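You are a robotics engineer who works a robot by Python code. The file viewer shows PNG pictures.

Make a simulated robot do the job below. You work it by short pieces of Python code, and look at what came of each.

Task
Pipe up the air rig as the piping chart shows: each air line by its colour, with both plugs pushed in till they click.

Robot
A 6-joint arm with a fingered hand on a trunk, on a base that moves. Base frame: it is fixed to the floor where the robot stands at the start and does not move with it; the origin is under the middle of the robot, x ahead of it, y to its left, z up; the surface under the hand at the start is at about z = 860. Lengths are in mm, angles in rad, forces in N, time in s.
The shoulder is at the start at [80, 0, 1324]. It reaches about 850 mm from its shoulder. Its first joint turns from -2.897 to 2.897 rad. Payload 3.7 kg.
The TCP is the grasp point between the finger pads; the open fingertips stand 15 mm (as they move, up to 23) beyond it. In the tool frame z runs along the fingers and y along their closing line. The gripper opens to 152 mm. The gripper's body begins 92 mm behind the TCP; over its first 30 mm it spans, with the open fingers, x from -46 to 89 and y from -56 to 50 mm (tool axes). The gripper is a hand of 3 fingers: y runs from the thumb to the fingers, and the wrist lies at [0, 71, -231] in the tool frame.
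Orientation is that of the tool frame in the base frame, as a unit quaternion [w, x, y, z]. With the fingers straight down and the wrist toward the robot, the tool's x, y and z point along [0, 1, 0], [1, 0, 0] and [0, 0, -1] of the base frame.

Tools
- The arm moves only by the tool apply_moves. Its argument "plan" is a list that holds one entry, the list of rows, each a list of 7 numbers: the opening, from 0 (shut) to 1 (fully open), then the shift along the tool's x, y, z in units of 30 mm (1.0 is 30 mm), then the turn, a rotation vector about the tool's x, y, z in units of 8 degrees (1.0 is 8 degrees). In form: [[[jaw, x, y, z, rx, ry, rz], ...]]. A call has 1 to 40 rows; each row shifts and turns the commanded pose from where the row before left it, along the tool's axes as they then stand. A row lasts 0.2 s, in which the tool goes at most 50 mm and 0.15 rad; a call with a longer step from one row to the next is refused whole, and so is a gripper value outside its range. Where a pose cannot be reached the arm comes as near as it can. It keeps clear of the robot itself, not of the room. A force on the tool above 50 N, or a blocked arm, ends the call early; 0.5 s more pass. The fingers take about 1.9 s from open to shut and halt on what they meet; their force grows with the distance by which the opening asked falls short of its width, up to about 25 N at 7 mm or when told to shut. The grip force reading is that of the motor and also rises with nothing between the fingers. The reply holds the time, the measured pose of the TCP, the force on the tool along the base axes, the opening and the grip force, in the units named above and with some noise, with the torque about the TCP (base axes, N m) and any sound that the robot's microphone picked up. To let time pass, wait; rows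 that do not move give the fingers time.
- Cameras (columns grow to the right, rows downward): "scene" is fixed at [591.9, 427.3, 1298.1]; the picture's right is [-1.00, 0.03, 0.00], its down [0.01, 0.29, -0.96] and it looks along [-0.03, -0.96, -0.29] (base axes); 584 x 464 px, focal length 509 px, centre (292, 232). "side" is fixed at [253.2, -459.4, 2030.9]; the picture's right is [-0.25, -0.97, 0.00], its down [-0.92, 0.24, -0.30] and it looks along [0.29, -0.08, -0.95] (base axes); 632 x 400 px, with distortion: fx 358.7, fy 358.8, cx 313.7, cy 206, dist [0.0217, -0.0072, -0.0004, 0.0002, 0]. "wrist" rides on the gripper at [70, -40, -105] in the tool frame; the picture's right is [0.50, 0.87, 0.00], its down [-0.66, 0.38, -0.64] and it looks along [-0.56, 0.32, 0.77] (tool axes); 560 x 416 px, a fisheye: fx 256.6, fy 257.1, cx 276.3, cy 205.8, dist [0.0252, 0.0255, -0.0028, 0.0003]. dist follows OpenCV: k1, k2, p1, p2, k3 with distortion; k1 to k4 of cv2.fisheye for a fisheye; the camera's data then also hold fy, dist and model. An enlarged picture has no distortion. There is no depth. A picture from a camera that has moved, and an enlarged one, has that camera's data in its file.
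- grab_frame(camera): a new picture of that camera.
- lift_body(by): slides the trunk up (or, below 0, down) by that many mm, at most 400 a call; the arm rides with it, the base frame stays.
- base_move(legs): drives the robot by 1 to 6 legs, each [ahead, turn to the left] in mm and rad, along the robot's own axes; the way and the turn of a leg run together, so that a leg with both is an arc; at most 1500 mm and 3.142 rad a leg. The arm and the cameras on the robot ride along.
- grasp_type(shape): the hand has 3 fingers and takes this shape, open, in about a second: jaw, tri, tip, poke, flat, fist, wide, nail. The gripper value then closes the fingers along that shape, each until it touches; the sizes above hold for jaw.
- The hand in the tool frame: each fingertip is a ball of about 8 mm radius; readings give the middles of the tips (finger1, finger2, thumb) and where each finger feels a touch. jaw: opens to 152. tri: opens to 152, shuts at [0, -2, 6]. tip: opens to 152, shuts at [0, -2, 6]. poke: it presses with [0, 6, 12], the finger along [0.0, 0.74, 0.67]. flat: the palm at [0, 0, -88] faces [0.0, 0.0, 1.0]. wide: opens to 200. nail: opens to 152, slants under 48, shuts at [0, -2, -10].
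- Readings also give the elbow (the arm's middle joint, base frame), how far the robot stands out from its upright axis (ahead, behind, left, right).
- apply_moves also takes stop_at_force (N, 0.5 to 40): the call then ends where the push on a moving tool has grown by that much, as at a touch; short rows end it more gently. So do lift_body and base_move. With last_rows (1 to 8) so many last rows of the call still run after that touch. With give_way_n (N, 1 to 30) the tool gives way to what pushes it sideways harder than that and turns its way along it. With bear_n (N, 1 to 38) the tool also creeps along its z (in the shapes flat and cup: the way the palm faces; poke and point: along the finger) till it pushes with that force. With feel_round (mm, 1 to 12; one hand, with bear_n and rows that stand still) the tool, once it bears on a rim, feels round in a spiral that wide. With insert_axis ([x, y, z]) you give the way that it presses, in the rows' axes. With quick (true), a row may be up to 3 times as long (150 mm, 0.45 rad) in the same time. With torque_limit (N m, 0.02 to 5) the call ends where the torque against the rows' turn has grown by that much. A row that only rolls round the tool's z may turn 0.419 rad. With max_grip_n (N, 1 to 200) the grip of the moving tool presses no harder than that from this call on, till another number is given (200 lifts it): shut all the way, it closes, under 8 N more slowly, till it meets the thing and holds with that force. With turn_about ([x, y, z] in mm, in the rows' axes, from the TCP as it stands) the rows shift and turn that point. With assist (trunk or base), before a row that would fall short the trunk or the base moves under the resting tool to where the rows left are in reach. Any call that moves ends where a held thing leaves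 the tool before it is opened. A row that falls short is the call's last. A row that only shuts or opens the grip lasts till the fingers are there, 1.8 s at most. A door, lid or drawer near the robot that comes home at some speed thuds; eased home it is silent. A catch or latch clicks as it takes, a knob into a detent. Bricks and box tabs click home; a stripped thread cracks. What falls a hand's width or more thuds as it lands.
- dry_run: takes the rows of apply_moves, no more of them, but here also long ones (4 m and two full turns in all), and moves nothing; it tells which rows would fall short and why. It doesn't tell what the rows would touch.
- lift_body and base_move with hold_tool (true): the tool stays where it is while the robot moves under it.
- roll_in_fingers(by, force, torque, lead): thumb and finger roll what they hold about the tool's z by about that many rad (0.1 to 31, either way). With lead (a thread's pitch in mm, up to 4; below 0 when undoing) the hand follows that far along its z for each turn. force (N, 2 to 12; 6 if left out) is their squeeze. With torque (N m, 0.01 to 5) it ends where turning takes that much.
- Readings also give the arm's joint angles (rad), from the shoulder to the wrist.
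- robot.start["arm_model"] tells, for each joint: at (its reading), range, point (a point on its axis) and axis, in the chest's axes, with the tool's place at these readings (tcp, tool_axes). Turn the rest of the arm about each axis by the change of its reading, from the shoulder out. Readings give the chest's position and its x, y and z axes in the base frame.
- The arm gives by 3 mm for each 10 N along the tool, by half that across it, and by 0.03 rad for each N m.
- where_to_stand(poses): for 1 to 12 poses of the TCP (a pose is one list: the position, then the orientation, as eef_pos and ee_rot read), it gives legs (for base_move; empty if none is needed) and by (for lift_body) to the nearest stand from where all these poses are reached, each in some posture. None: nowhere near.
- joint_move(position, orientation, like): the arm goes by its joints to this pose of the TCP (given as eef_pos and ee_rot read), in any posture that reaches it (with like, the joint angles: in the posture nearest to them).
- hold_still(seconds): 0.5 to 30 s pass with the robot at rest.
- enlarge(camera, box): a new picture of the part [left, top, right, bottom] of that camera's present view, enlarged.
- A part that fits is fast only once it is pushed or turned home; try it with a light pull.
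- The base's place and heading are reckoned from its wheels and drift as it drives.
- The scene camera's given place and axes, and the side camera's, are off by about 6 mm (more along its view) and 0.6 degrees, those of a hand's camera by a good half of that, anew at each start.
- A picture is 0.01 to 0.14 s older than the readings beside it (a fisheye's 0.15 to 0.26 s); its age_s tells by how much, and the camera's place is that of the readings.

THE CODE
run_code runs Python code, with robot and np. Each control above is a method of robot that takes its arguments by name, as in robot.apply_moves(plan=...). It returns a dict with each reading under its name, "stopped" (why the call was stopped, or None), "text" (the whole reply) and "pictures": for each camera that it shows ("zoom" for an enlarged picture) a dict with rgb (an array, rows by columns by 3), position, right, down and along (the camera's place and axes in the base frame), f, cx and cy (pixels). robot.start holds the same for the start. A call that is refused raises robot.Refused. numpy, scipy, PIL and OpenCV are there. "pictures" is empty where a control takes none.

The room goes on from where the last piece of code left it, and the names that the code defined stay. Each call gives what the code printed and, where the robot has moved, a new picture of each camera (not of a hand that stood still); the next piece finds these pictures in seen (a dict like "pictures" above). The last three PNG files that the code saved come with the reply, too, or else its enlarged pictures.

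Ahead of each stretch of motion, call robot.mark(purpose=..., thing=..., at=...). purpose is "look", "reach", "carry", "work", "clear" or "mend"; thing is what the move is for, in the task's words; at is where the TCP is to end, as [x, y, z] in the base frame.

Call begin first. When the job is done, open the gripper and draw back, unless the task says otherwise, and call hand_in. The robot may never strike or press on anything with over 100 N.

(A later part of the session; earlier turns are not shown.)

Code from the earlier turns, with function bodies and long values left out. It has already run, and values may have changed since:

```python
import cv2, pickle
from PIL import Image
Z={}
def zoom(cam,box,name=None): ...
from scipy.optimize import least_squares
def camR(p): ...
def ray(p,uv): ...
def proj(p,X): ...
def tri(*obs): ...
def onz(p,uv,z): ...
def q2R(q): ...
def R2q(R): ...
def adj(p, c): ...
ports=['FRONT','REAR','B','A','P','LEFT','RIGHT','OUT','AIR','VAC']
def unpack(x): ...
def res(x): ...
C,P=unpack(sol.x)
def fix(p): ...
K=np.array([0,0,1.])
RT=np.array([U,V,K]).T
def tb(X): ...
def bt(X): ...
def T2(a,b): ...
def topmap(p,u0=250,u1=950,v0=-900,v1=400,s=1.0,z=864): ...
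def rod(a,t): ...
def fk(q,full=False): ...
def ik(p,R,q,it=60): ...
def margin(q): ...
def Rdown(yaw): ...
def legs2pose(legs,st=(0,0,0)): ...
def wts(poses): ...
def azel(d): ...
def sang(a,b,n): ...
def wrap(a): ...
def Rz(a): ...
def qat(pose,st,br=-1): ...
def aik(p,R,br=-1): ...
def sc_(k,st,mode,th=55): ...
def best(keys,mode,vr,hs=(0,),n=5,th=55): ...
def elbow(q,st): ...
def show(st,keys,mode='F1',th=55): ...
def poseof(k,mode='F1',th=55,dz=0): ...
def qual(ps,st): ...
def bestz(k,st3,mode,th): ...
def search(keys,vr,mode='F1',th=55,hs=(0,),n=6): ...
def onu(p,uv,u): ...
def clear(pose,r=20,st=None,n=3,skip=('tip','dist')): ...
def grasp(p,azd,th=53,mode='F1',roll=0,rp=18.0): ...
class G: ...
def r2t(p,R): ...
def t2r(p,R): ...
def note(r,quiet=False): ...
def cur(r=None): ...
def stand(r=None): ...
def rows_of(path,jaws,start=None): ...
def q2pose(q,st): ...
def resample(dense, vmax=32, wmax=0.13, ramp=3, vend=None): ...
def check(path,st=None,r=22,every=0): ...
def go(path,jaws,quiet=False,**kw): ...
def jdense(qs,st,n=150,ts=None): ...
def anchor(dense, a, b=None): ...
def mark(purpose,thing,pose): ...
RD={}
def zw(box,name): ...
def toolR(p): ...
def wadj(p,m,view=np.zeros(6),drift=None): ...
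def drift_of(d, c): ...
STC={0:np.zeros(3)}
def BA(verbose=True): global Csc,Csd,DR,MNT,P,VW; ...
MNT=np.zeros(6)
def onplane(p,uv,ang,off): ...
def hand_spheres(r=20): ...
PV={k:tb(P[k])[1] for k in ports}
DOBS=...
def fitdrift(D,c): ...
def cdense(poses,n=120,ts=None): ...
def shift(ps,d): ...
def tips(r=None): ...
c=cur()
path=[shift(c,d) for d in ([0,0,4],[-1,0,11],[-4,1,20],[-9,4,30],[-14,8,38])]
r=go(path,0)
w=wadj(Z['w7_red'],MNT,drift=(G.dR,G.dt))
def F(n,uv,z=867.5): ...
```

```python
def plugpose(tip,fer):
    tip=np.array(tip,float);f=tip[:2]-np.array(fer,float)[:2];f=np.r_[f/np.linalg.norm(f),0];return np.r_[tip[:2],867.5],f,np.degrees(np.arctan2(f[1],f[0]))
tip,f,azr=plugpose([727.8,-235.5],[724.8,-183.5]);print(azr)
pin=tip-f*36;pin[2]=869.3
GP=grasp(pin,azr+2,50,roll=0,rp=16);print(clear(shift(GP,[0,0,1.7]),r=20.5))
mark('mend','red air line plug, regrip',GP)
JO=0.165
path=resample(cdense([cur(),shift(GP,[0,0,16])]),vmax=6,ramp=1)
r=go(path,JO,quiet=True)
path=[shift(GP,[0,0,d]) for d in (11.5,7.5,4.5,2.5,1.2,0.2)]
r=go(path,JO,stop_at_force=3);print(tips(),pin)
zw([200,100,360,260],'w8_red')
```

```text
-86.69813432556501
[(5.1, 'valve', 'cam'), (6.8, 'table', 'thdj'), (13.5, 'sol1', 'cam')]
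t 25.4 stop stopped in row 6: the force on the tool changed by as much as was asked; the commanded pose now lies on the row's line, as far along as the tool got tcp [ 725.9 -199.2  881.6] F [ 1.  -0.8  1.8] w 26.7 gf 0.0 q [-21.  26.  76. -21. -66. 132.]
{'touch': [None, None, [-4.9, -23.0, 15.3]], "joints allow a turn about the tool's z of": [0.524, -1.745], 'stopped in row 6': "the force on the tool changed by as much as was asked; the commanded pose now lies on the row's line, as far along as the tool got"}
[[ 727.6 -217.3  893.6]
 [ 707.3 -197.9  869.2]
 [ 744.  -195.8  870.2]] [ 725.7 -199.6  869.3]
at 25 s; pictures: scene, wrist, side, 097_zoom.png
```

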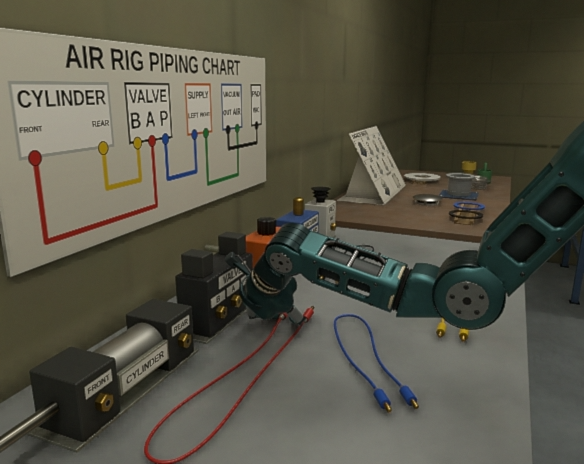

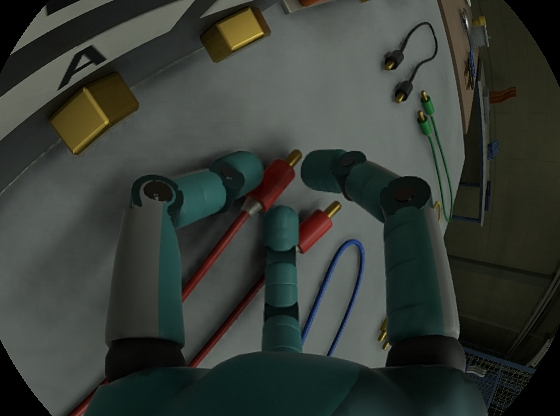

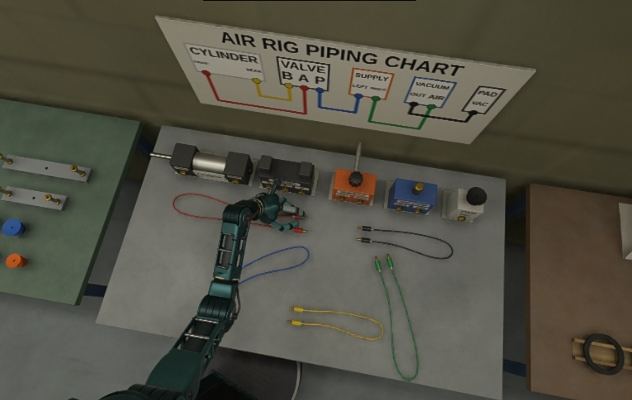

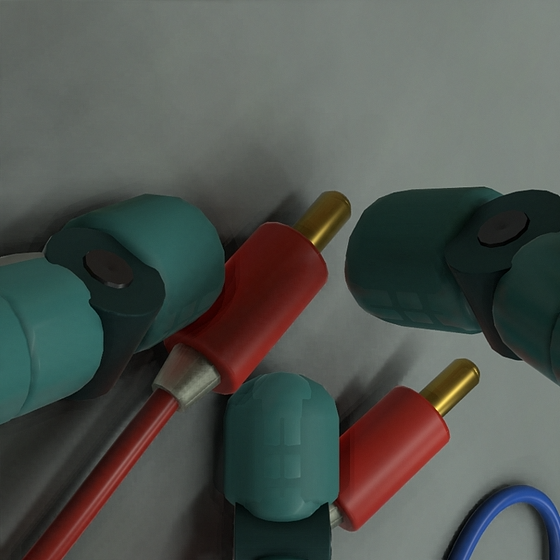

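```python
c=cur()
path=[shift(c,[0,0,-1.2]),shift(c,[0,0,-2.2]),shift(c,[0,0,-2.4]),shift(c,[0,0,-2.4]),shift(c,[0,0,-2.4])]
r=go(path,0,max_grip_n=6);print(r['fingertips']);print(tips())
zw([200,100,360,260],'w9_red')
```

```text
t 26.9 stop None tcp [ 726.1 -198.7  879.8] F [0.2 0.3 4.8] w 10.4 gf 5.7 q [-21.  26.  76. -22. -65. 132.]
{'mean force': [0.22, 0.04, 4.42], 'touch': [[4.8, 3.9, 15.3], [-10.8, 2.8, 6.2], [-3.7, -10.7, 6.6]], "joints allow a turn about the tool's z of": [0.524, -1.571]}
[[6.7, 3.6, 5.9], [-13.7, 8.7, 6.9], [-0.2, -15.4, 6.0]]
[[ 727.1 -208.   881.9]
 [ 711.8 -200.5  869.6]
 [ 739.2 -197.1  869.9]]
at 27 s; pictures: scene, wrist, side, 100_zoom.png
```

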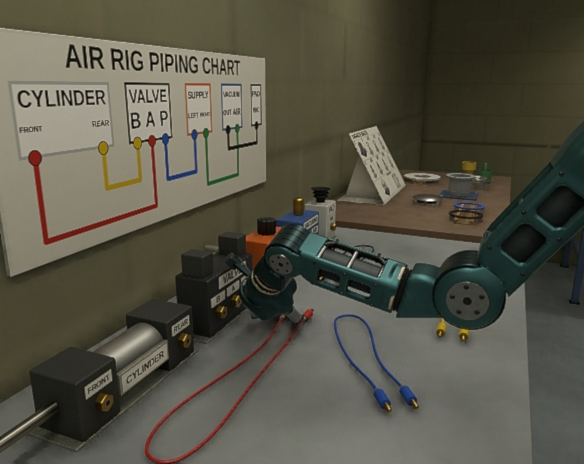

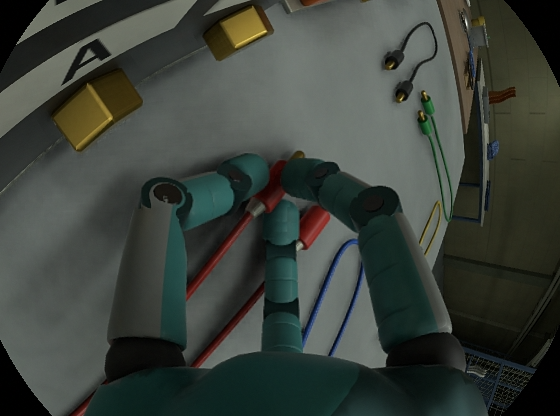

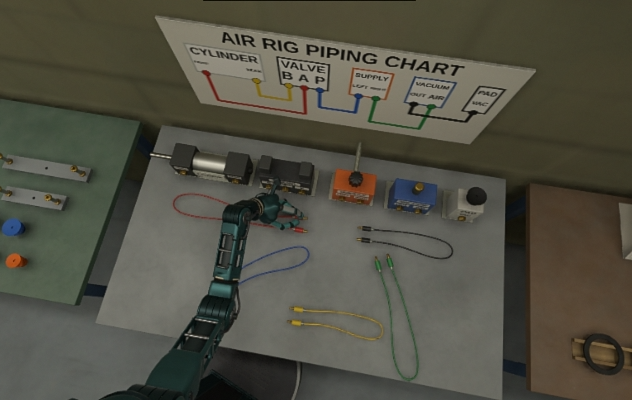

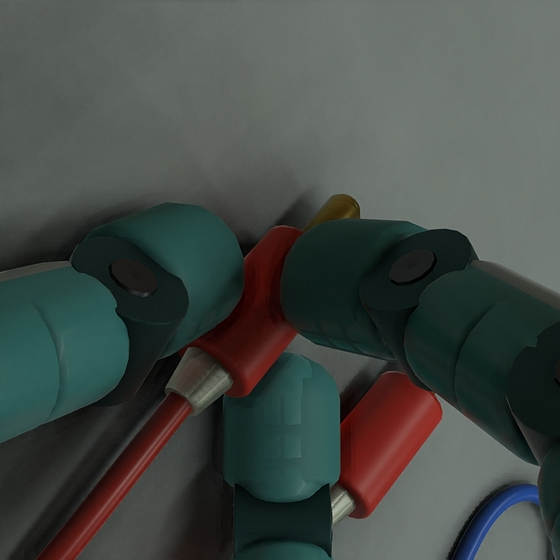

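```python
r=note(robot.apply_moves(plan=[[[0.089,0,0,0,0,0,0]]*4],max_grip_n=6.5));print(r['fingertips']);print(tips())
zw([200,100,360,260],'w10_red')
```

```text
t 28.6 stop None tcp [ 725.3 -198.4  881.3] F [ 0.  -0.8  1.4] w 12.5 gf 0.0 q [-21.  26.  76. -22. -65. 132.]
{'mean force': [-0.11, -0.07, 1.11], 'touch': [None, [-11.6, 1.4, 8.5], [-4.9, -11.3, 6.6]], "joints allow a turn about the tool's z of": [0.524, -1.745]}
[[5.6, 3.5, 4.4], [-15.9, 8.8, 7.2], [0.5, -17.0, 6.4]]
[[ 725.8 -206.   883.6]
 [ 709.8 -199.3  869.5]
 [ 740.3 -196.8  871. ]]
at 29 s; pictures: scene, wrist, side, 103_zoom.png
```

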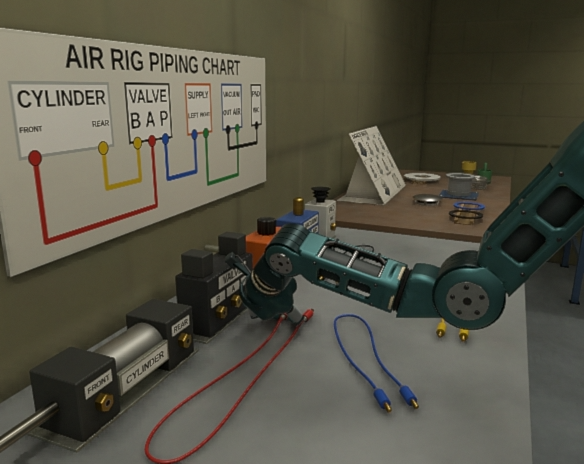

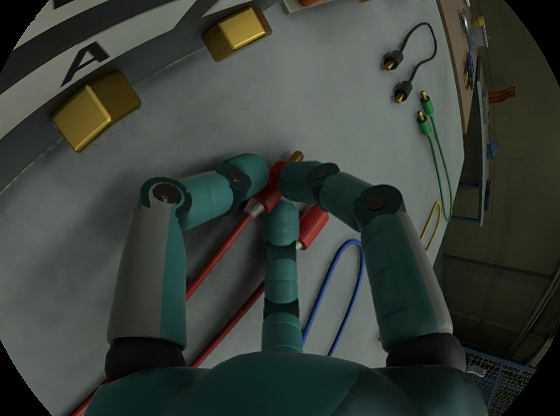

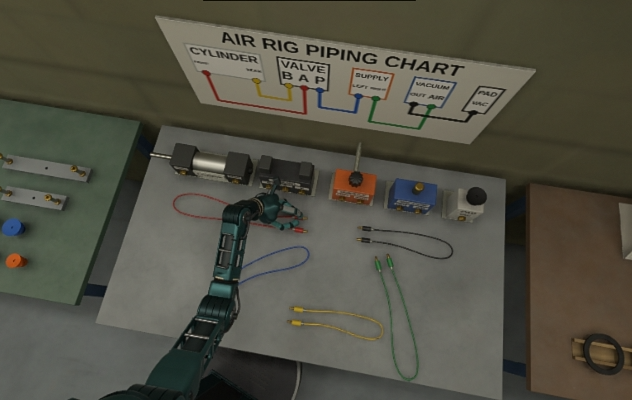

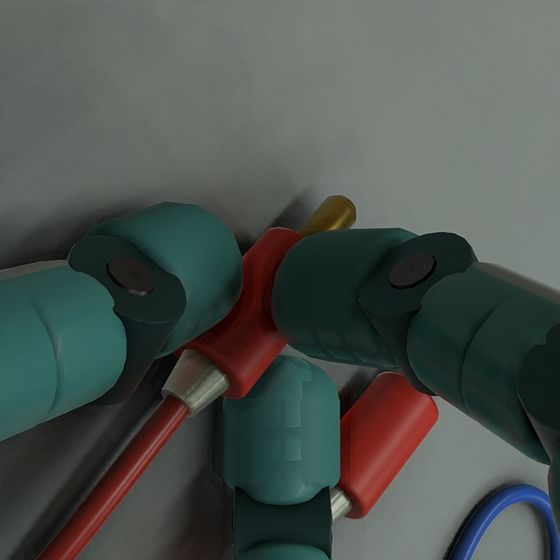

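```python
c=cur()
r=go([c,c],.15,quiet=True)
r=go([shift(c,[0,0,-.6])]*4,0.089,max_grip_n=7,**{});print(r['fingertips']);print(tips())
zw([200,100,360,260],'w11_red')
```

```text
t 31.0 stop None tcp [ 726.3 -198.5  879. ] F [0.7 0.6 4.1] w 14.6 gf 5.0 q [-21.  26.  76. -21. -65. 132.]
{'mean force': [0.76, -0.37, 2.96], 'touch': [[3.6, 2.6, 12.1], [-11.8, 2.1, 6.8], [-3.3, -11.2, 7.1]], "joints allow a turn about the tool's z of": [0.524, -1.745]}
[[7.5, 3.9, 3.1], [-14.2, 8.1, 6.0], [0.5, -15.5, 5.7]]
[[ 727.3 -206.2  883.5]
 [ 712.2 -199.   868.8]
 [ 739.9 -196.9  869.8]]
at 31 s; pictures: scene, wrist, side, 107_zoom.png
```

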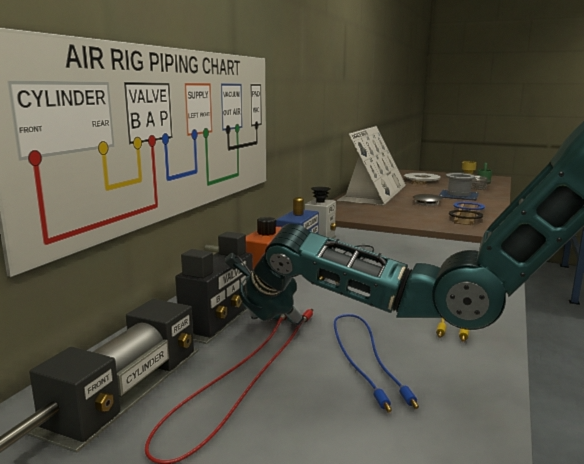

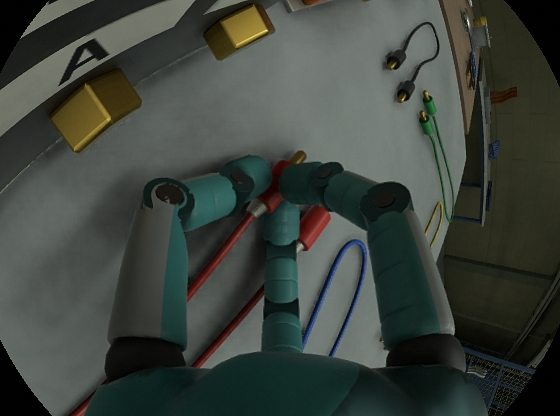

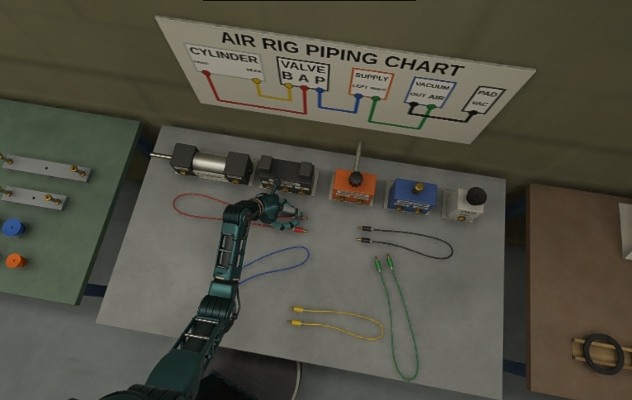

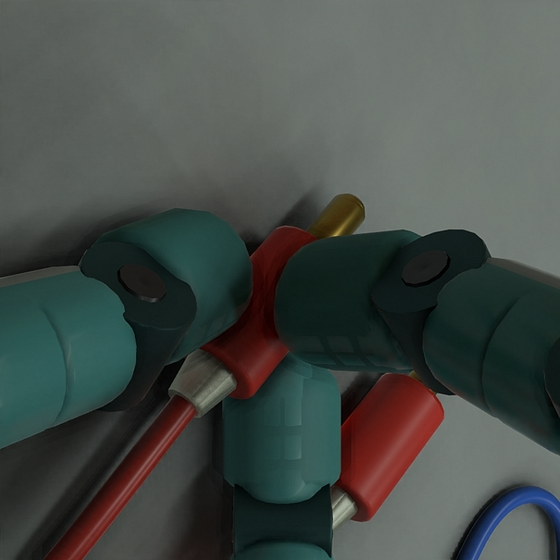

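```python
JG=0.089
mark('carry','red air line plug to cylinder FRONT',grasp([750,PV['FRONT'],905],0,50))
c=cur()
path=[shift(c,d) for d in ([0,0,3],[0,0,8],[-1,0,15],[-3,1,23],[-6,3,31],[-10,6,38])]
r=go(path,JG);print(r['fingertips'],r.get('touch'))
zw([200,100,360,260],'w12_red');zoom('scene',[255,270,335,335],'sc_r4');zoom('side',[255,185,345,245],'sd_r4')
```

```text
t 32.7 stop None tcp [ 715.6 -192.7  916.1] F [ 0.6  0.5 -0.1] w 14.2 gf 1.8 q [-22.  25.  85. -21. -74. 130.]
{'touch': [None, [-12.0, 2.7, 8.1], [-3.6, -11.3, 7.0]], "joints allow a turn about the tool's z of": [0.524, -1.571]}
[[11.7, 5.8, 4.4], [-15.3, 9.0, 7.2], [0.3, -16.1, 5.8]] [None, [-12.0, 2.7, 8.1], [-3.6, -11.3, 7.0]]
at 33 s; pictures: scene, wrist, side, 110_zoom.png, 111_zoom.png, 112_zoom.png
```

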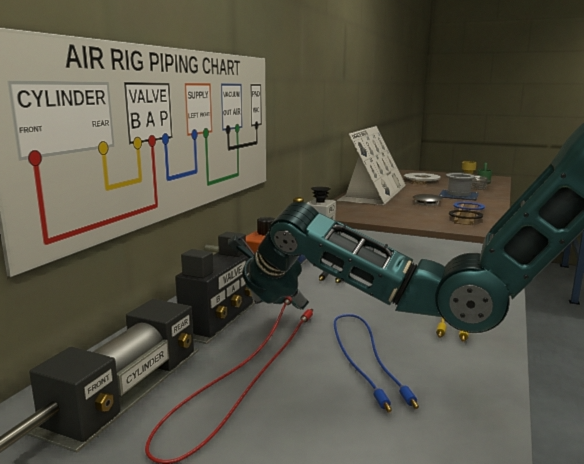

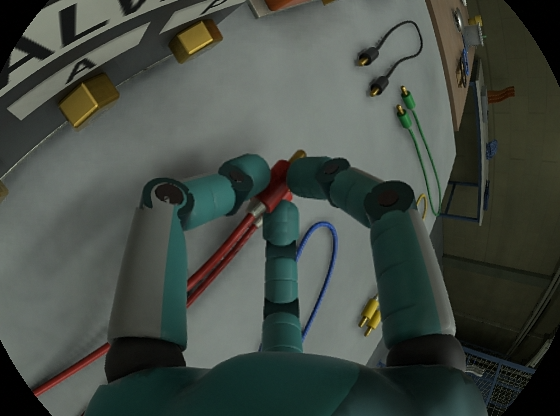

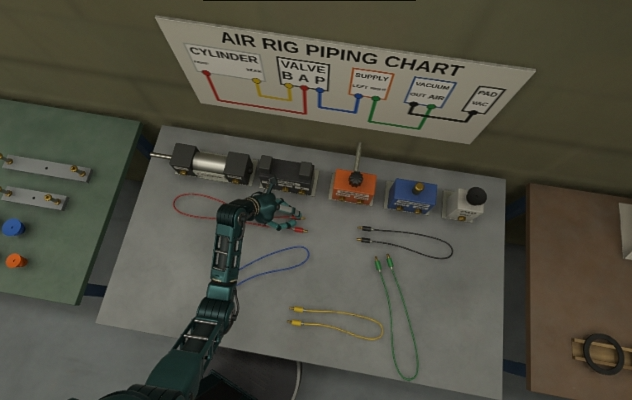

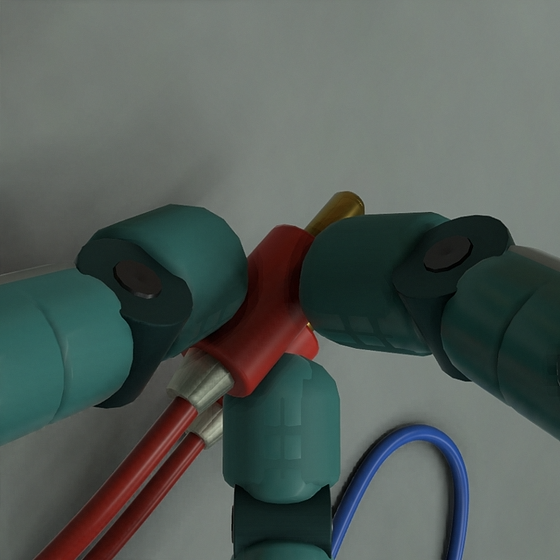

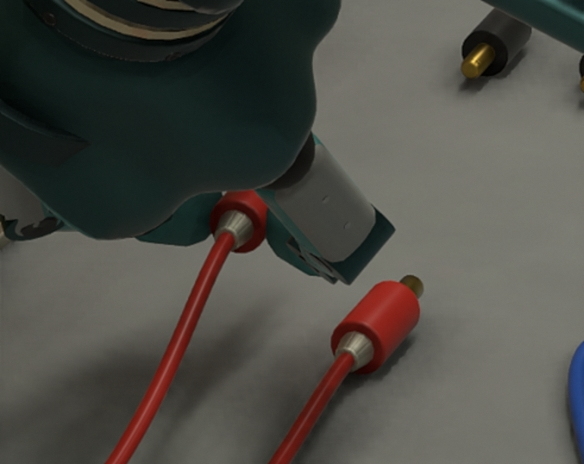

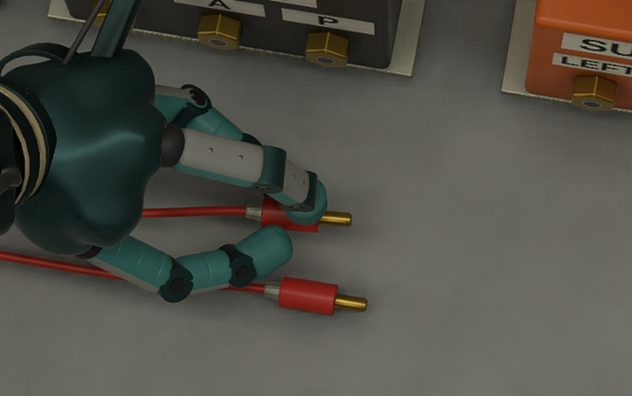

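```python
JG=0.066
r=note(robot.apply_moves(plan=[[[JG,0,0,0,0,0,0]]*3],max_grip_n=4.5));print(r['fingertips'])
zw([200,100,360,260],'w13_red');zoom('scene',[255,270,335,335],'sc_r5');zoom('side',[255,185,345,245],'sd_r5')
```

```text
t 33.4 stop None tcp [ 715.9 -192.8  915.9] F [ 0.   0.4 -0.5] w 14.9 gf 3.4 q [-22.  25.  85. -21. -74. 130.]
{'mean force': [-0.12, 0.15, -0.08], 'touch': [None, [-11.6, 2.7, 7.2], [-4.1, -10.8, 7.5]], "joints allow a turn about the tool's z of": [0.524, -1.571]}
[[8.9, 4.9, 3.9], [-15.2, 8.9, 5.3], [0.3, -16.1, 5.8]]
at 33 s; pictures: scene, wrist, side, 115_zoom.png, 116_zoom.png, 117_zoom.png
```

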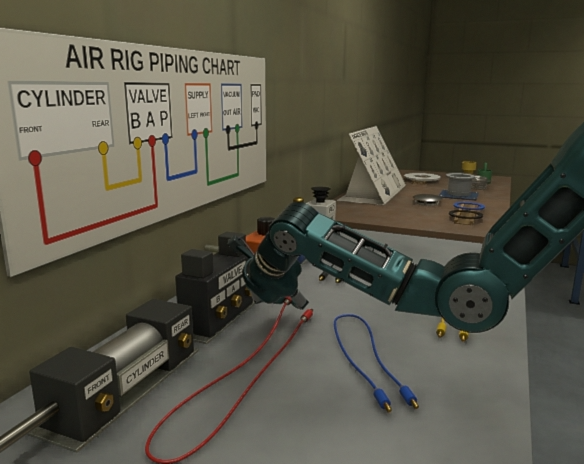

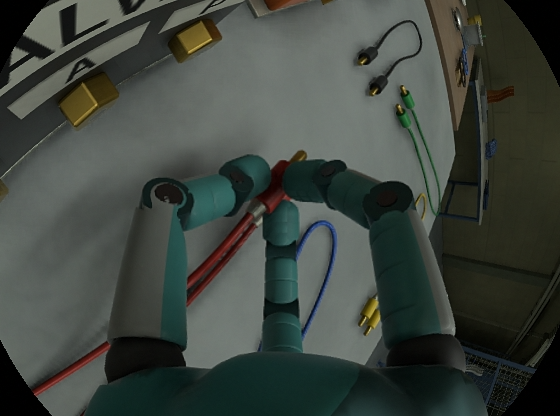

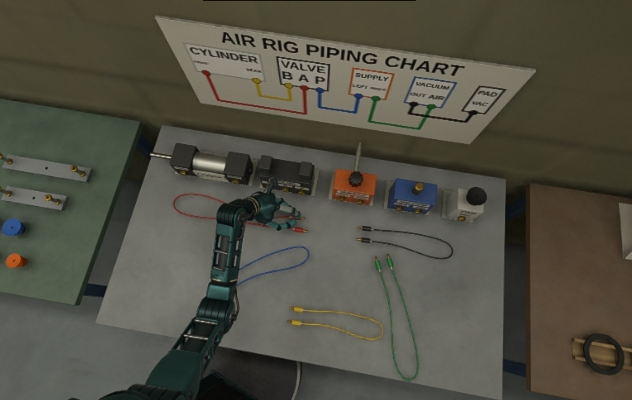

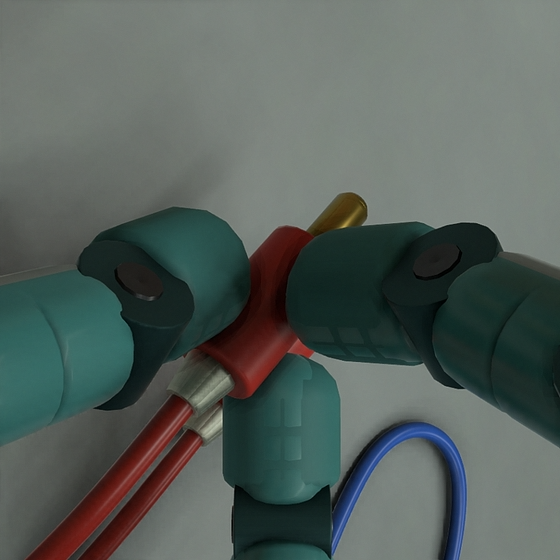

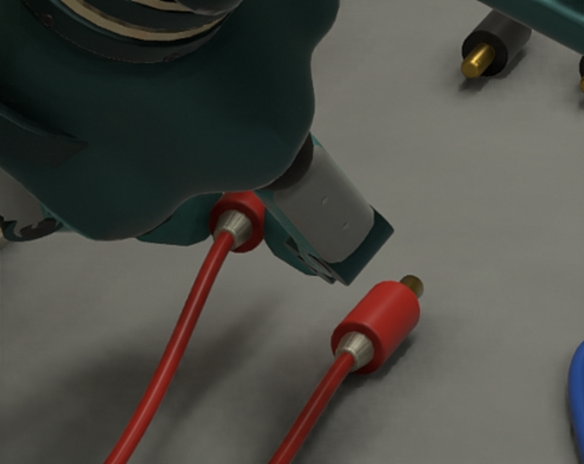

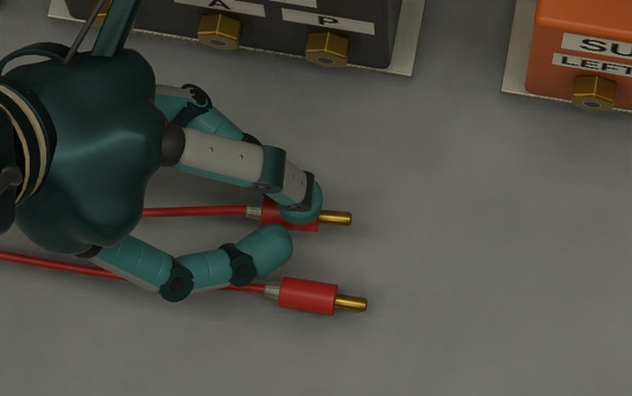

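```python
def cam(n):
    return wadj(Z[n],MNT,drift=(G.dR,G.dt)) if n[0]=='w' else fix(Z[n])
def TR(*o):
    X,e=tri(*[(cam(n),uv) for n,uv in o]);return tb(X),e
a,ea=TR(('w13_red',(354,204)),('sd_r5',(351,218)));b,eb=TR(('w13_red',(184,396)),('sd_r5',(246,211)),('sc_r5',(227,237)))
print(a,ea,b,eb,np.linalg.norm(a-b),np.degrees(azel(a-b)))
c=cur();TT=c[1].T@(a-c[0]);FT=c[1].T@(b-c[0]);DT=(TT-FT)/np.linalg.norm(TT-FT);print(TT,FT,DT.round(3).tolist())
def align(a,b):
    v=np.cross(a,b);s=np.linalg.norm(v);return np.eye(3) if s<1e-9 else rod(v/s,np.arctan2(s,a@b))
def hold(tipp,azd=0,pitch=0,th=50):
    R=grasp([0,0,0],azd,th)[1];a=np.radians(azd);p=np.radians(pitch)
    R=align(R@DT,np.array([np.cos(a)*np.cos(p),np.sin(a)*np.cos(p),np.sin(p)]))@R
    return np.array(tipp,float)-R@TT,R
PT={k:tb(P[k]) for k in ports}
goal=hold(PT['FRONT']+[-14,0,0])
via=[cur(),hold([690,-130,945],-62),hold([690,20,960],-28),hold([725,160,935],-4),hold(PT['FRONT']+[-35,-2,5]),goal]
path=resample(cdense(via),vmax=24,wmax=.1);check(path,every=3,r=16)
print(robot.dry_run(plan=[rows_of(path,JG)])['text'])
```

```text
[ 715.3 -229.6  908.1] [0.5, 0.5] [ 711.6 -178.6  904. ] [1.5, 0.6, 1.2] 51.232560652816474 [-85.9  -4.6]
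[13.4 12.2 33. ] [-17.5  -6.6  -3.3] [0.602, 0.367, 0.709]
rows 23 qmin [-48.  13.  83. -20. -96.  73.] qmax [-22.  28. 122.  22. -75. 129.] max dq 6.1 margin 19.4 clear (24.4, 'sol1', 'cam') 0
   0 [ 713.  -187.7  918.9] [-22.  25.  87. -20. -75. 129.] (24.4, 'sol1', 'cam')
   3 [ 690.1 -142.2  941.8] [-25.  19. 104. -12. -84. 120.] (67.6, 'sol1', 'cam')
   6 [672.5 -78.4 959. ] [-30.  15. 115.  -3. -91. 111.] (69.1, 'table', 'elbow')
   9 [663.  -14.6 967.8] [-35.  13. 121.   4. -94. 102.] (64.5, 'table', 'elbow')
   12 [660.3  53.5 970.3] [-40.  13. 121.  11. -96.  95.] (64.7, 'table', 'elbow')
   15 [672.8 120.4 959.5] [-44.  16. 114.  17. -93.  87.] (70.4, 'table', 'elbow')
   18 [698.1 180.7 938.5] [-47.  21. 101.  20. -87.  79.] (67.6, 'table', 'f2dj')
   21 [739.7 205.9 916.8] [-47.  27.  85.  22. -79.  74.] (32.2, 'hexFRONT', 'f1tip')
every row is in reach
fingertips at the last pose, as now bent (base frame): [[769.0, -127.0, 919.0], [752.0, -137.0, 905.0], [763.0, -110.0, 905.0]]
at 33 s; pictures: scene, wrist, side
```

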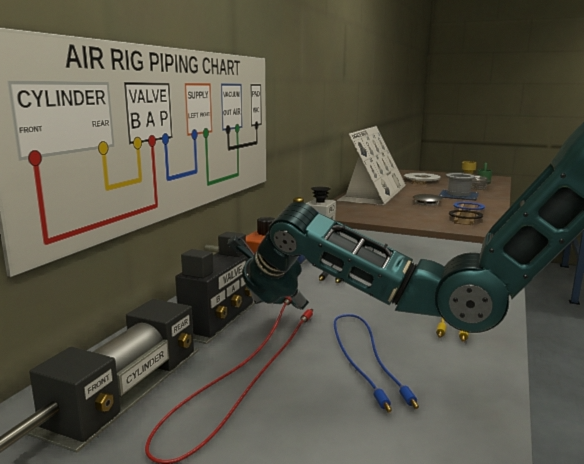

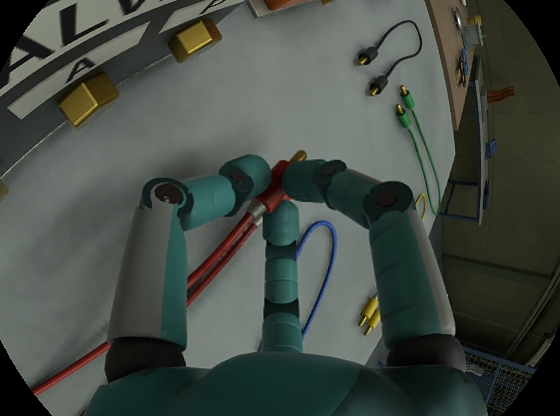

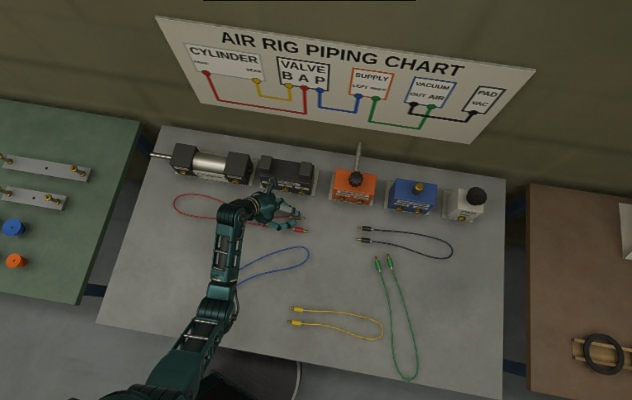

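```python
mark('carry','red air line plug to cylinder FRONT',goal)
r=go(path,JG);print(r['fingertips'])
def around(camname,X,half,name):
    base=seen[camname] if False else robot.grab_frame(camera=camname)['pictures'][camname]
    p=wadj(base,MNT,drift=(G.dR,G.dt)) if camname=='wrist' else fix(base)
    uv=proj(p,bt(X))[0];H,W=base['rgb'].shape[:2];hy=half if camname=='wrist' else half*H/W
    x0=int(np.clip(uv[0]-half,0,W-2*half));y0=int(np.clip(uv[1]-hy,0,H-2*hy))
    z=zoom(camname,[x0,y0,x0+2*half,y0+2*hy],name);RD[name]=G.last;return z
def look3(X,tag,hw=55,hs=50,hd=53):
    around('wrist',X,hw,'w'+tag+'_');around('scene',X,hs,'sc_'+tag);around('side',X,hd,'sd_'+tag)
    c=cur();tp=c[0]+c[1]@TT;fp=c[0]+c[1]@FT
    return tp,fp
tp,fp=look3(PT['FRONT']+[-25,0,0],'14',hw=75)
for n in ('w14_','sc_14','sd_14'): print(n,proj(cam(n),[P['FRONT'],bt(tp),bt(fp)]).tolist())
```

```text
t 38.5 stop None tcp [745.  208.1 915. ] F [-0.8  0.3 -0.6] w 12.8 gf 3.1 q [-47.  28.  83.  22. -78.  73.]
{'touch': [None, [-12.5, 2.8, 7.4], [-4.1, -11.1, 6.3]], "joints allow a turn about the tool's z of": [1.396, -4.538]}
[[8.9, 4.9, 3.9], [-14.3, 8.4, 5.7], [-0.8, -16.1, 6.2]]
w14_ [[347.83008222776635, 209.76264627440233], [292.3789922189927, 254.64825811421346], [106.37939052770983, 461.7235118128462]]
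sc_14 [[205.05551356963724, 209.92248337110072], [254.3677009812891, 234.63252444503632], [446.5767141428398, 292.0399803930562]]
sd_14 [[331.6474256195495, 161.58607519798667], [321.4388214266729, 186.2641610151389], [295.9735842980434, 270.2296643659558]]
at 39 s; pictures: scene, wrist, side, 123_zoom.png, 125_zoom.png, 127_zoom.png
```

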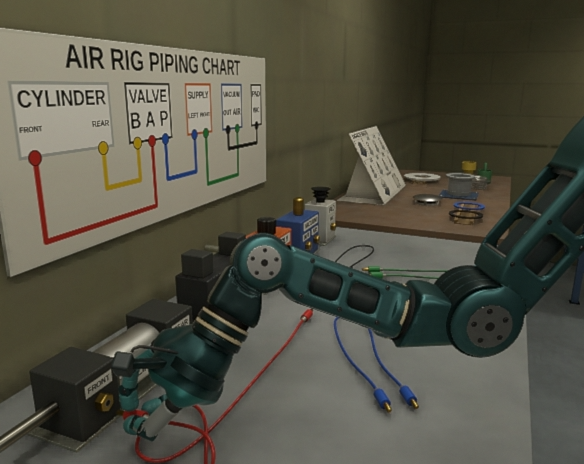

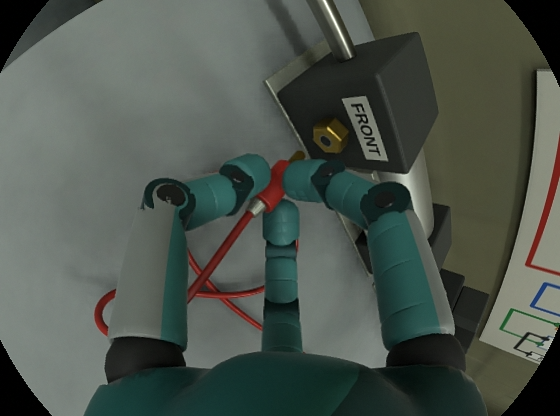

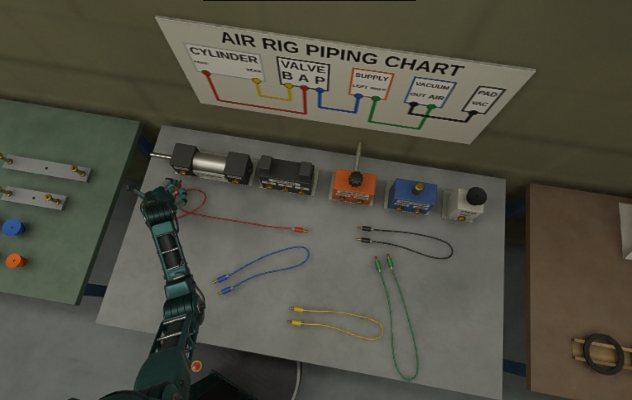

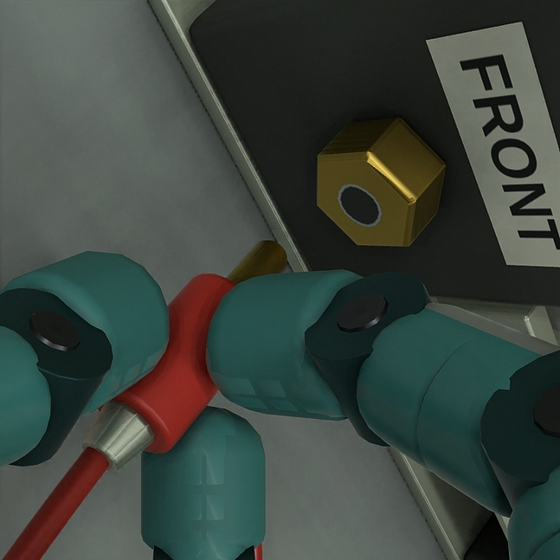

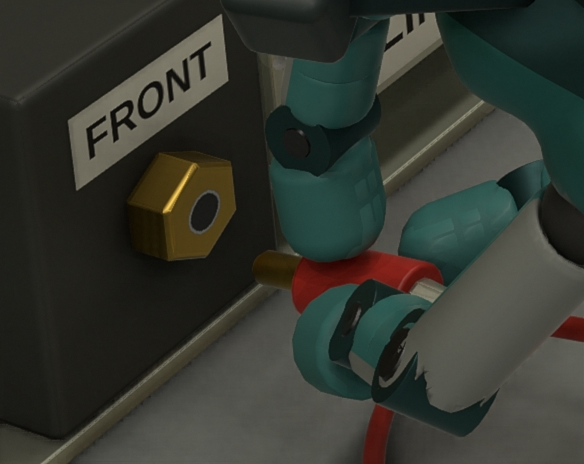

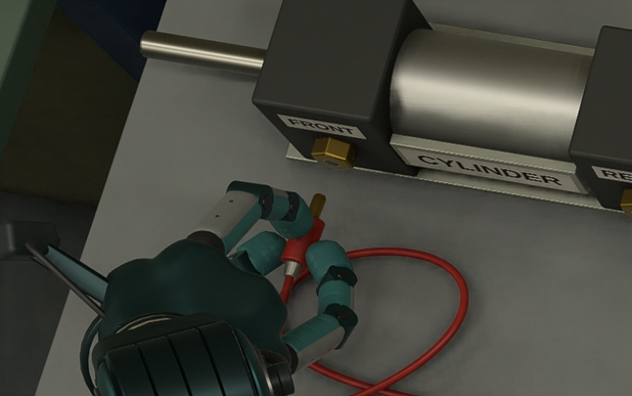

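```python
print('port',TR(('sc_14',(205,211)),('sd_14',(331,162))),TR(('sc_14',(205,211)),('w14_',(360,206))),PT['FRONT'])
print('tip',TR(('sc_14',(256,268)),('sd_14',(320,195))),TR(('sc_14',(256,268)),('w14_',(276,253))),tp)
print('fer',TR(('w14_',(102,453)),('sd_14',(291,277))),fp)
print(tips())
DOBS+=[('w14_','FRONT',(360,206))]
fitdrift(DOBS,STC[1])
print('port',TR(('sc_14',(205,211)),('w14_',(360,206))),proj(cam('w14_'),P['FRONT']))
print('tip',TR(('sc_14',(256,268)),('w14_',(276,253)),('sd_14',(320,195))))
print('fer',TR(('w14_',(102,453)),('sd_14',(291,277))))
print(tips())
```

```text
port (array([795.8, 203.2, 905. ]), [0.0, 0.0]) (array([801.8, 198.5, 900.9]), [1.0, 1.0]) [796.1 202.9 905.1]
tip (array([778.1, 207.4, 898. ]), [0.6, 0.6]) (array([788.4, 198.1, 889.2]), [0.3, 0.3]) [780.9 204.8 904.2]
fer (array([727.6, 206.8, 904.2]), [2.3, 2.3]) [729.6 204.8 904.3]
[[754.9 208.5 919.4]
 [743.5 193.6 905.2]
 [743.  221.6 904.4]]
drift [2.8 2.3] -0.2 cost 6.3 views [([-0.2, 0.4, -0.5], [0.06, 0.04, -0.0]), ([0.2, -0.4, -0.1], [0.13, -0.16, -0.09])]
port (array([799.5, 200. , 902.2]), [0.4, 0.4]) [[354.5 206.1]]
tip (array([778.3, 206.6, 899.1]), [1.3, 1.7, 1.0])
fer (array([726.8, 206.8, 903.9]), [1.4, 1.4])
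[[753.1 208.9 919.4]
 [741.7 194.  905.2]
 [741.1 222.  904.4]]
at 39 s; pictures: none, as the robot has not moved
```

```python
LEN=52.0
def lcam(n,port=None,uv=None):
    # camera shifted sideways so that the port's centre projects exactly where it is seen
    p=cam(n)
    if uv is None: return p
    o,d=ray(p,uv);X=P[port];e=(X-o)-d*((X-o)@d);q=dict(p);q['position']=p['position']+e;return q
def plug_pts(tipX,d):
    a=np.cross(d,K);a/=np.linalg.norm(a);b=np.cross(d,a);t=np.linspace(0,2*np.pi,25)
    ring=lambda s,r: tipX-d*s+r*(np.outer(np.cos(t),a)+np.outer(np.sin(t),b))
    return [np.vstack([ring(0,2.2),ring(1.3,3.2),ring(16,3.2)]),np.vstack([ring(16,7.5),ring(44,7.5)]),np.vstack([ring(44,4.5),ring(52,2.6)])]
def overlay(cams,tipX,d,fn='ov.png',port=None):
    ims=[]
    for n,p in cams.items():
        im=cv2.resize(np.ascontiguousarray(p['rgb']),None,fx=2,fy=2,interpolation=cv2.INTER_CUBIC)
        im=np.clip(im.astype(float)*1.35,0,255).astype(np.uint8);allp=[]
        for pts in plug_pts(tipX,d):
            uv=(proj(p,pts@RT.T)+.5)*2-.5;h=cv2.convexHull((uv*16).astype(np.int32));cv2.polylines(im,[h],True,(255,255,255),1,cv2.LINE_AA,4);allp.append(uv)
        if port:
            t=np.linspace(0,2*np.pi,25);uv=(proj(p,(PT[port]+3.5*np.c_[0*t,np.cos(t),np.sin(t)])@RT.T)+.5)*2-.5;cv2.polylines(im,[(uv*16).astype(np.int32)],True,(0,255,0),1,cv2.LINE_AA,4);allp.append(uv)
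        a=np.vstack(allp);c=(a.max(0)+a.min(0))/2;h=(a.max(0)-a.min(0)).max()/2*1.15
        M=np.array([[250/h,0,250-c[0]*250/h],[0,250/h,250-c[1]*250/h]]);ims.append(cv2.warpAffine(im,M,(500,500),flags=cv2.INTER_AREA))
    Image.fromarray(np.hstack(ims)).save(fn)
def fitplug(port,pv,tipo,fero,axo=(),pinch_w=1.5):
    # pv: {picture: port pixel or None}; tipo/fero: {picture: pixel}; axo: [(picture,pixel on the axis)]
    global TT,DT,FT
    cams={n:lcam(n,port,uv) for n,uv in pv.items()};c=cur()
    sig=lambda n:2.5 if n[0]=='w' else 1.5
    tp=tips();pm=(tp[1]+tp[2])/2+[0,0,-1.5]
    def un(x): return x[:3],np.array([np.cos(x[3])*np.cos(x[4]),np.sin(x[3])*np.cos(x[4]),np.sin(x[4])])
    def res(x):
        X,d=un(x);r=[]
        for n,uv in tipo.items(): r+=list((proj(cams[n],bt(X))[0]-uv)/sig(n))
        for n,uv in fero.items(): r+=list((proj(cams[n],bt(X-LEN*d))[0]-uv)/sig(n))
        for n,uv in axo:
            a,b=proj(cams[n],[bt(X),bt(X-LEN*d)]);t=(b-a)/np.linalg.norm(b-a);r.append((t[0]*(uv[1]-a[1])-t[1]*(uv[0]-a[0]))/sig(n))
        if pinch_w: r+=list(np.cross(pm-X,d)/pinch_w)
        return np.array(r)
    d0=c[1]@DT;az,el=azel(d0)
    s=least_squares(res,np.r_[c[0]+c[1]@TT,az,-el],x_scale=[1,1,1,.02,.02]);X,d=un(s.x)
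    cov=np.linalg.inv(s.jac.T@s.jac);sd_=np.sqrt(np.diag(cov))
    print('tip',X,'rel port',X-PT[port],'yaw,pitch',np.degrees(s.x[3:]),'+-',sd_[:3],np.degrees(sd_[3:]),'res',s.fun.round(1),'pinch from tip',round(float((X-pm)@d),1))
    TT=c[1].T@(X-c[0]);DT=c[1].T@d;FT=TT-LEN*DT
    overlay(cams,X,d,port=port);return X,d
PT={k:tb(P[k]) for k in ports}
X,d=fitplug('FRONT',{'w14_':(360,206),'sc_14':(205,211),'sd_14':(331,162)},{'w14_':(276,253),'sc_14':(256,268),'sd_14':(320,195)},{'w14_':(102,453),'sd_14':(291,277)})
```

```text
tip [779.1 206.5 898.1] rel port [-17.1   3.7  -6.9] yaw,pitch [-0.7 -5.8] +- [0.3 0.4 0.4] [0.6 0.8] res [-1.7 -1.9  1.2 -1.1  0.5 -1.3 -0.5  0.6 -0.2 -1.8 -0.1  0.9 -0.7] pinch from tip 38.0
at 39 s; pictures: ov.png
```

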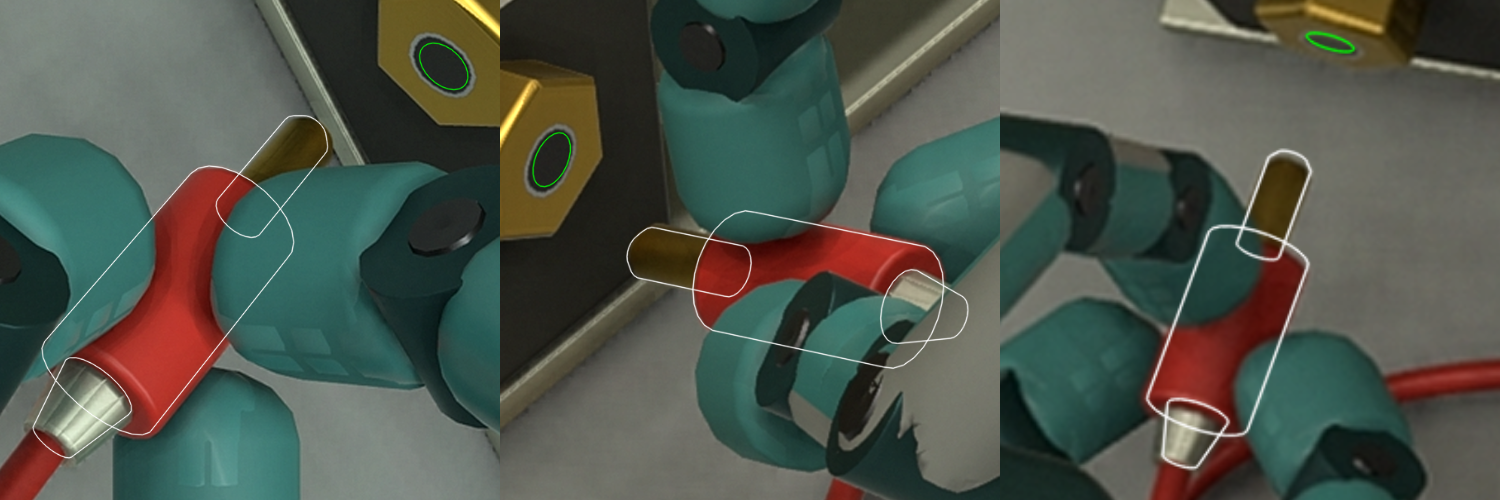

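```python
def aim(port,gap):
    c=cur();R=align(c[1]@DT,np.array([1.,0,0]))@c[1];return PT[port]+[-gap,0,0]-R@TT,R
mark('work','red air line plug into cylinder FRONT',aim('FRONT',-16))
path=resample(cdense([cur(),aim('FRONT',9),aim('FRONT',4)]),vmax=6,wmax=.04,ramp=1);check(path,r=14)
r=go(path,JG)
tp,fp=look3(PT['FRONT']+[-22,0,0],'15',hw=70)
for n in ('w15_','sc_15','sd_15'): print(n,proj(cam(n),[P['FRONT'],bt(tp),bt(fp)]).round(0).tolist())
```

```text
rows 5 qmin [-47.  26.  84.  21. -77.  69.] qmax [-47.  27.  85.  22. -73.  73.] max dq 1.7 margin 37.9 clear (19.9, 'hexFRONT', 'f1tip') 4
t 40.0 stop None tcp [755.2 202.  918.7] F [-0.3  0.4 -0.4] w 13.6 gf 3.2 q [-46.  26.  84.  21. -73.  69.]
{'touch': [None, [-12.3, 3.2, 6.7], [-4.4, -11.0, 6.8]], "joints allow a turn about the tool's z of": [1.222, -4.538]}
w15_ [[352.0, 213.0], [349.0, 236.0], [161.0, 461.0]]
sc_15 [[217.0, 210.0], [236.0, 206.0], [428.0, 263.0]]
sd_15 [[326.0, 167.0], [328.0, 173.0], [302.0, 258.0]]
at 40 s; pictures: scene, wrist, side, 131_zoom.png, 133_zoom.png, 135_zoom.png
```

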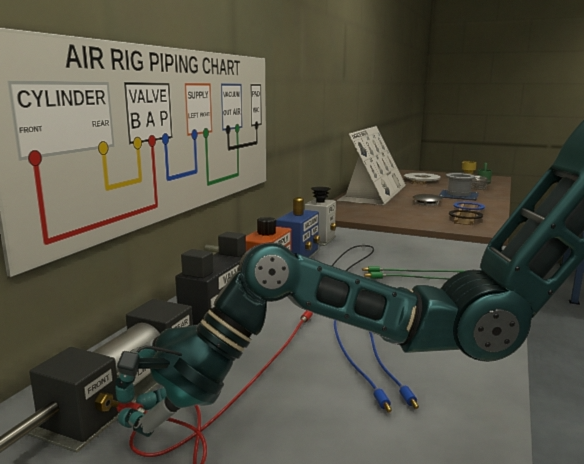

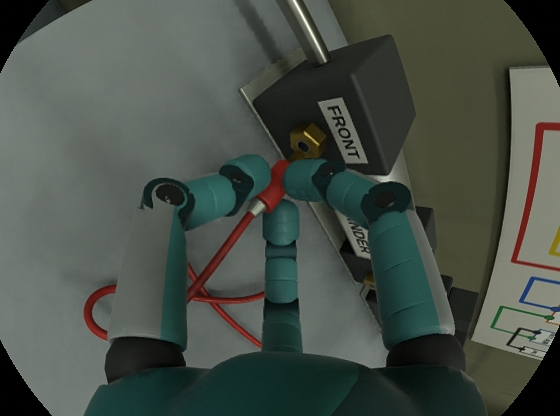

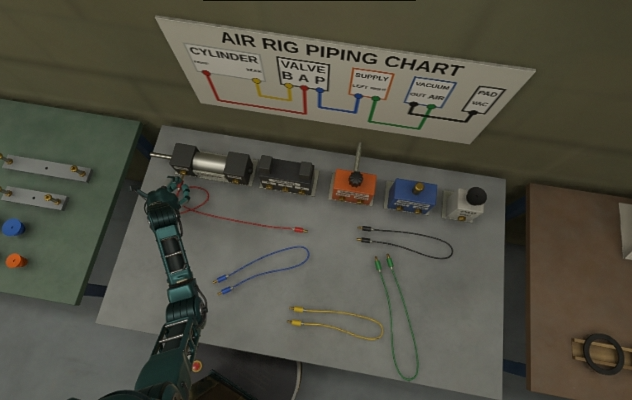

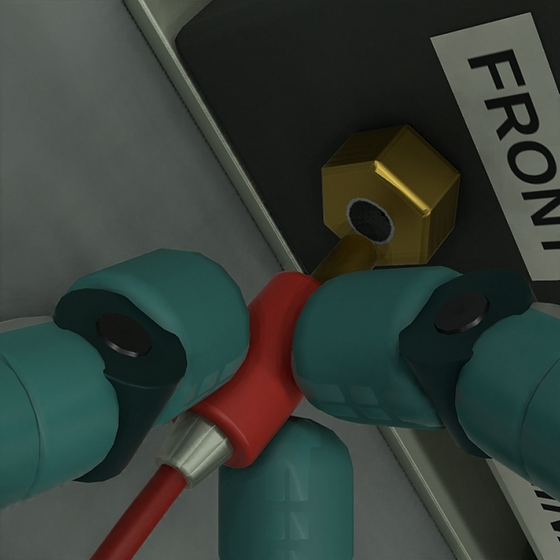

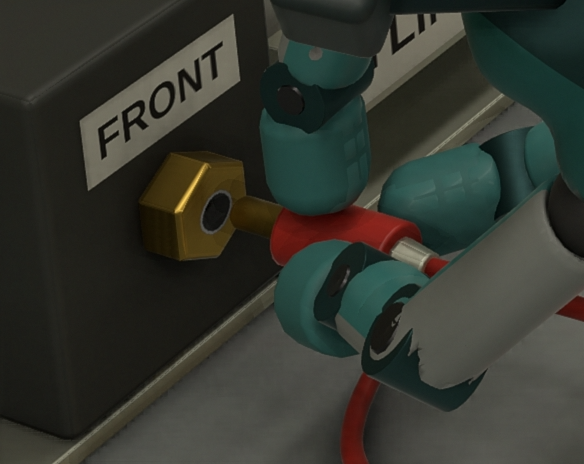

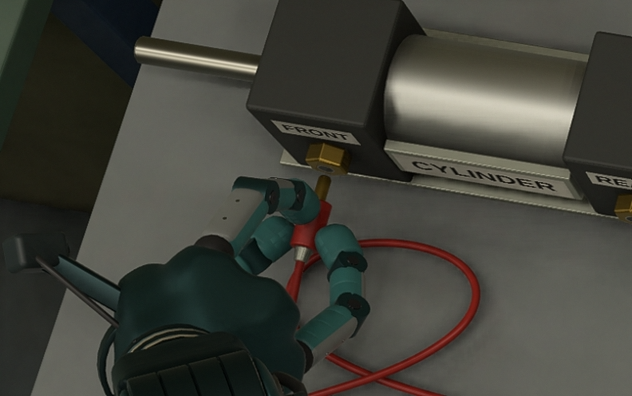

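```python
X,d=fitplug('FRONT',{'w15_':(370,221),'sc_15':(217,211),'sd_15':(326,168)},{'w15_':(361,247),'sc_15':(236,211),'sd_15':(324.5,177)},{'w15_':(177,474),'sc_15':(429,265),'sd_15':(300,260)})
```

```text
tip [791.4 201.7 905.6] rel port [-4.7 -1.1  0.6] yaw,pitch [ 0.2 -0.9] +- [0.3 0.4 0.4] [0.5 0.5] res [-0.1 -1.2  0.9 -0.1  0.5 -1.  -0.2 -0.5  0.6 -0.3 -0.4  0.  -0.   0.7  0.1] pinch from tip 36.5
at 40 s; pictures: ov.png
```

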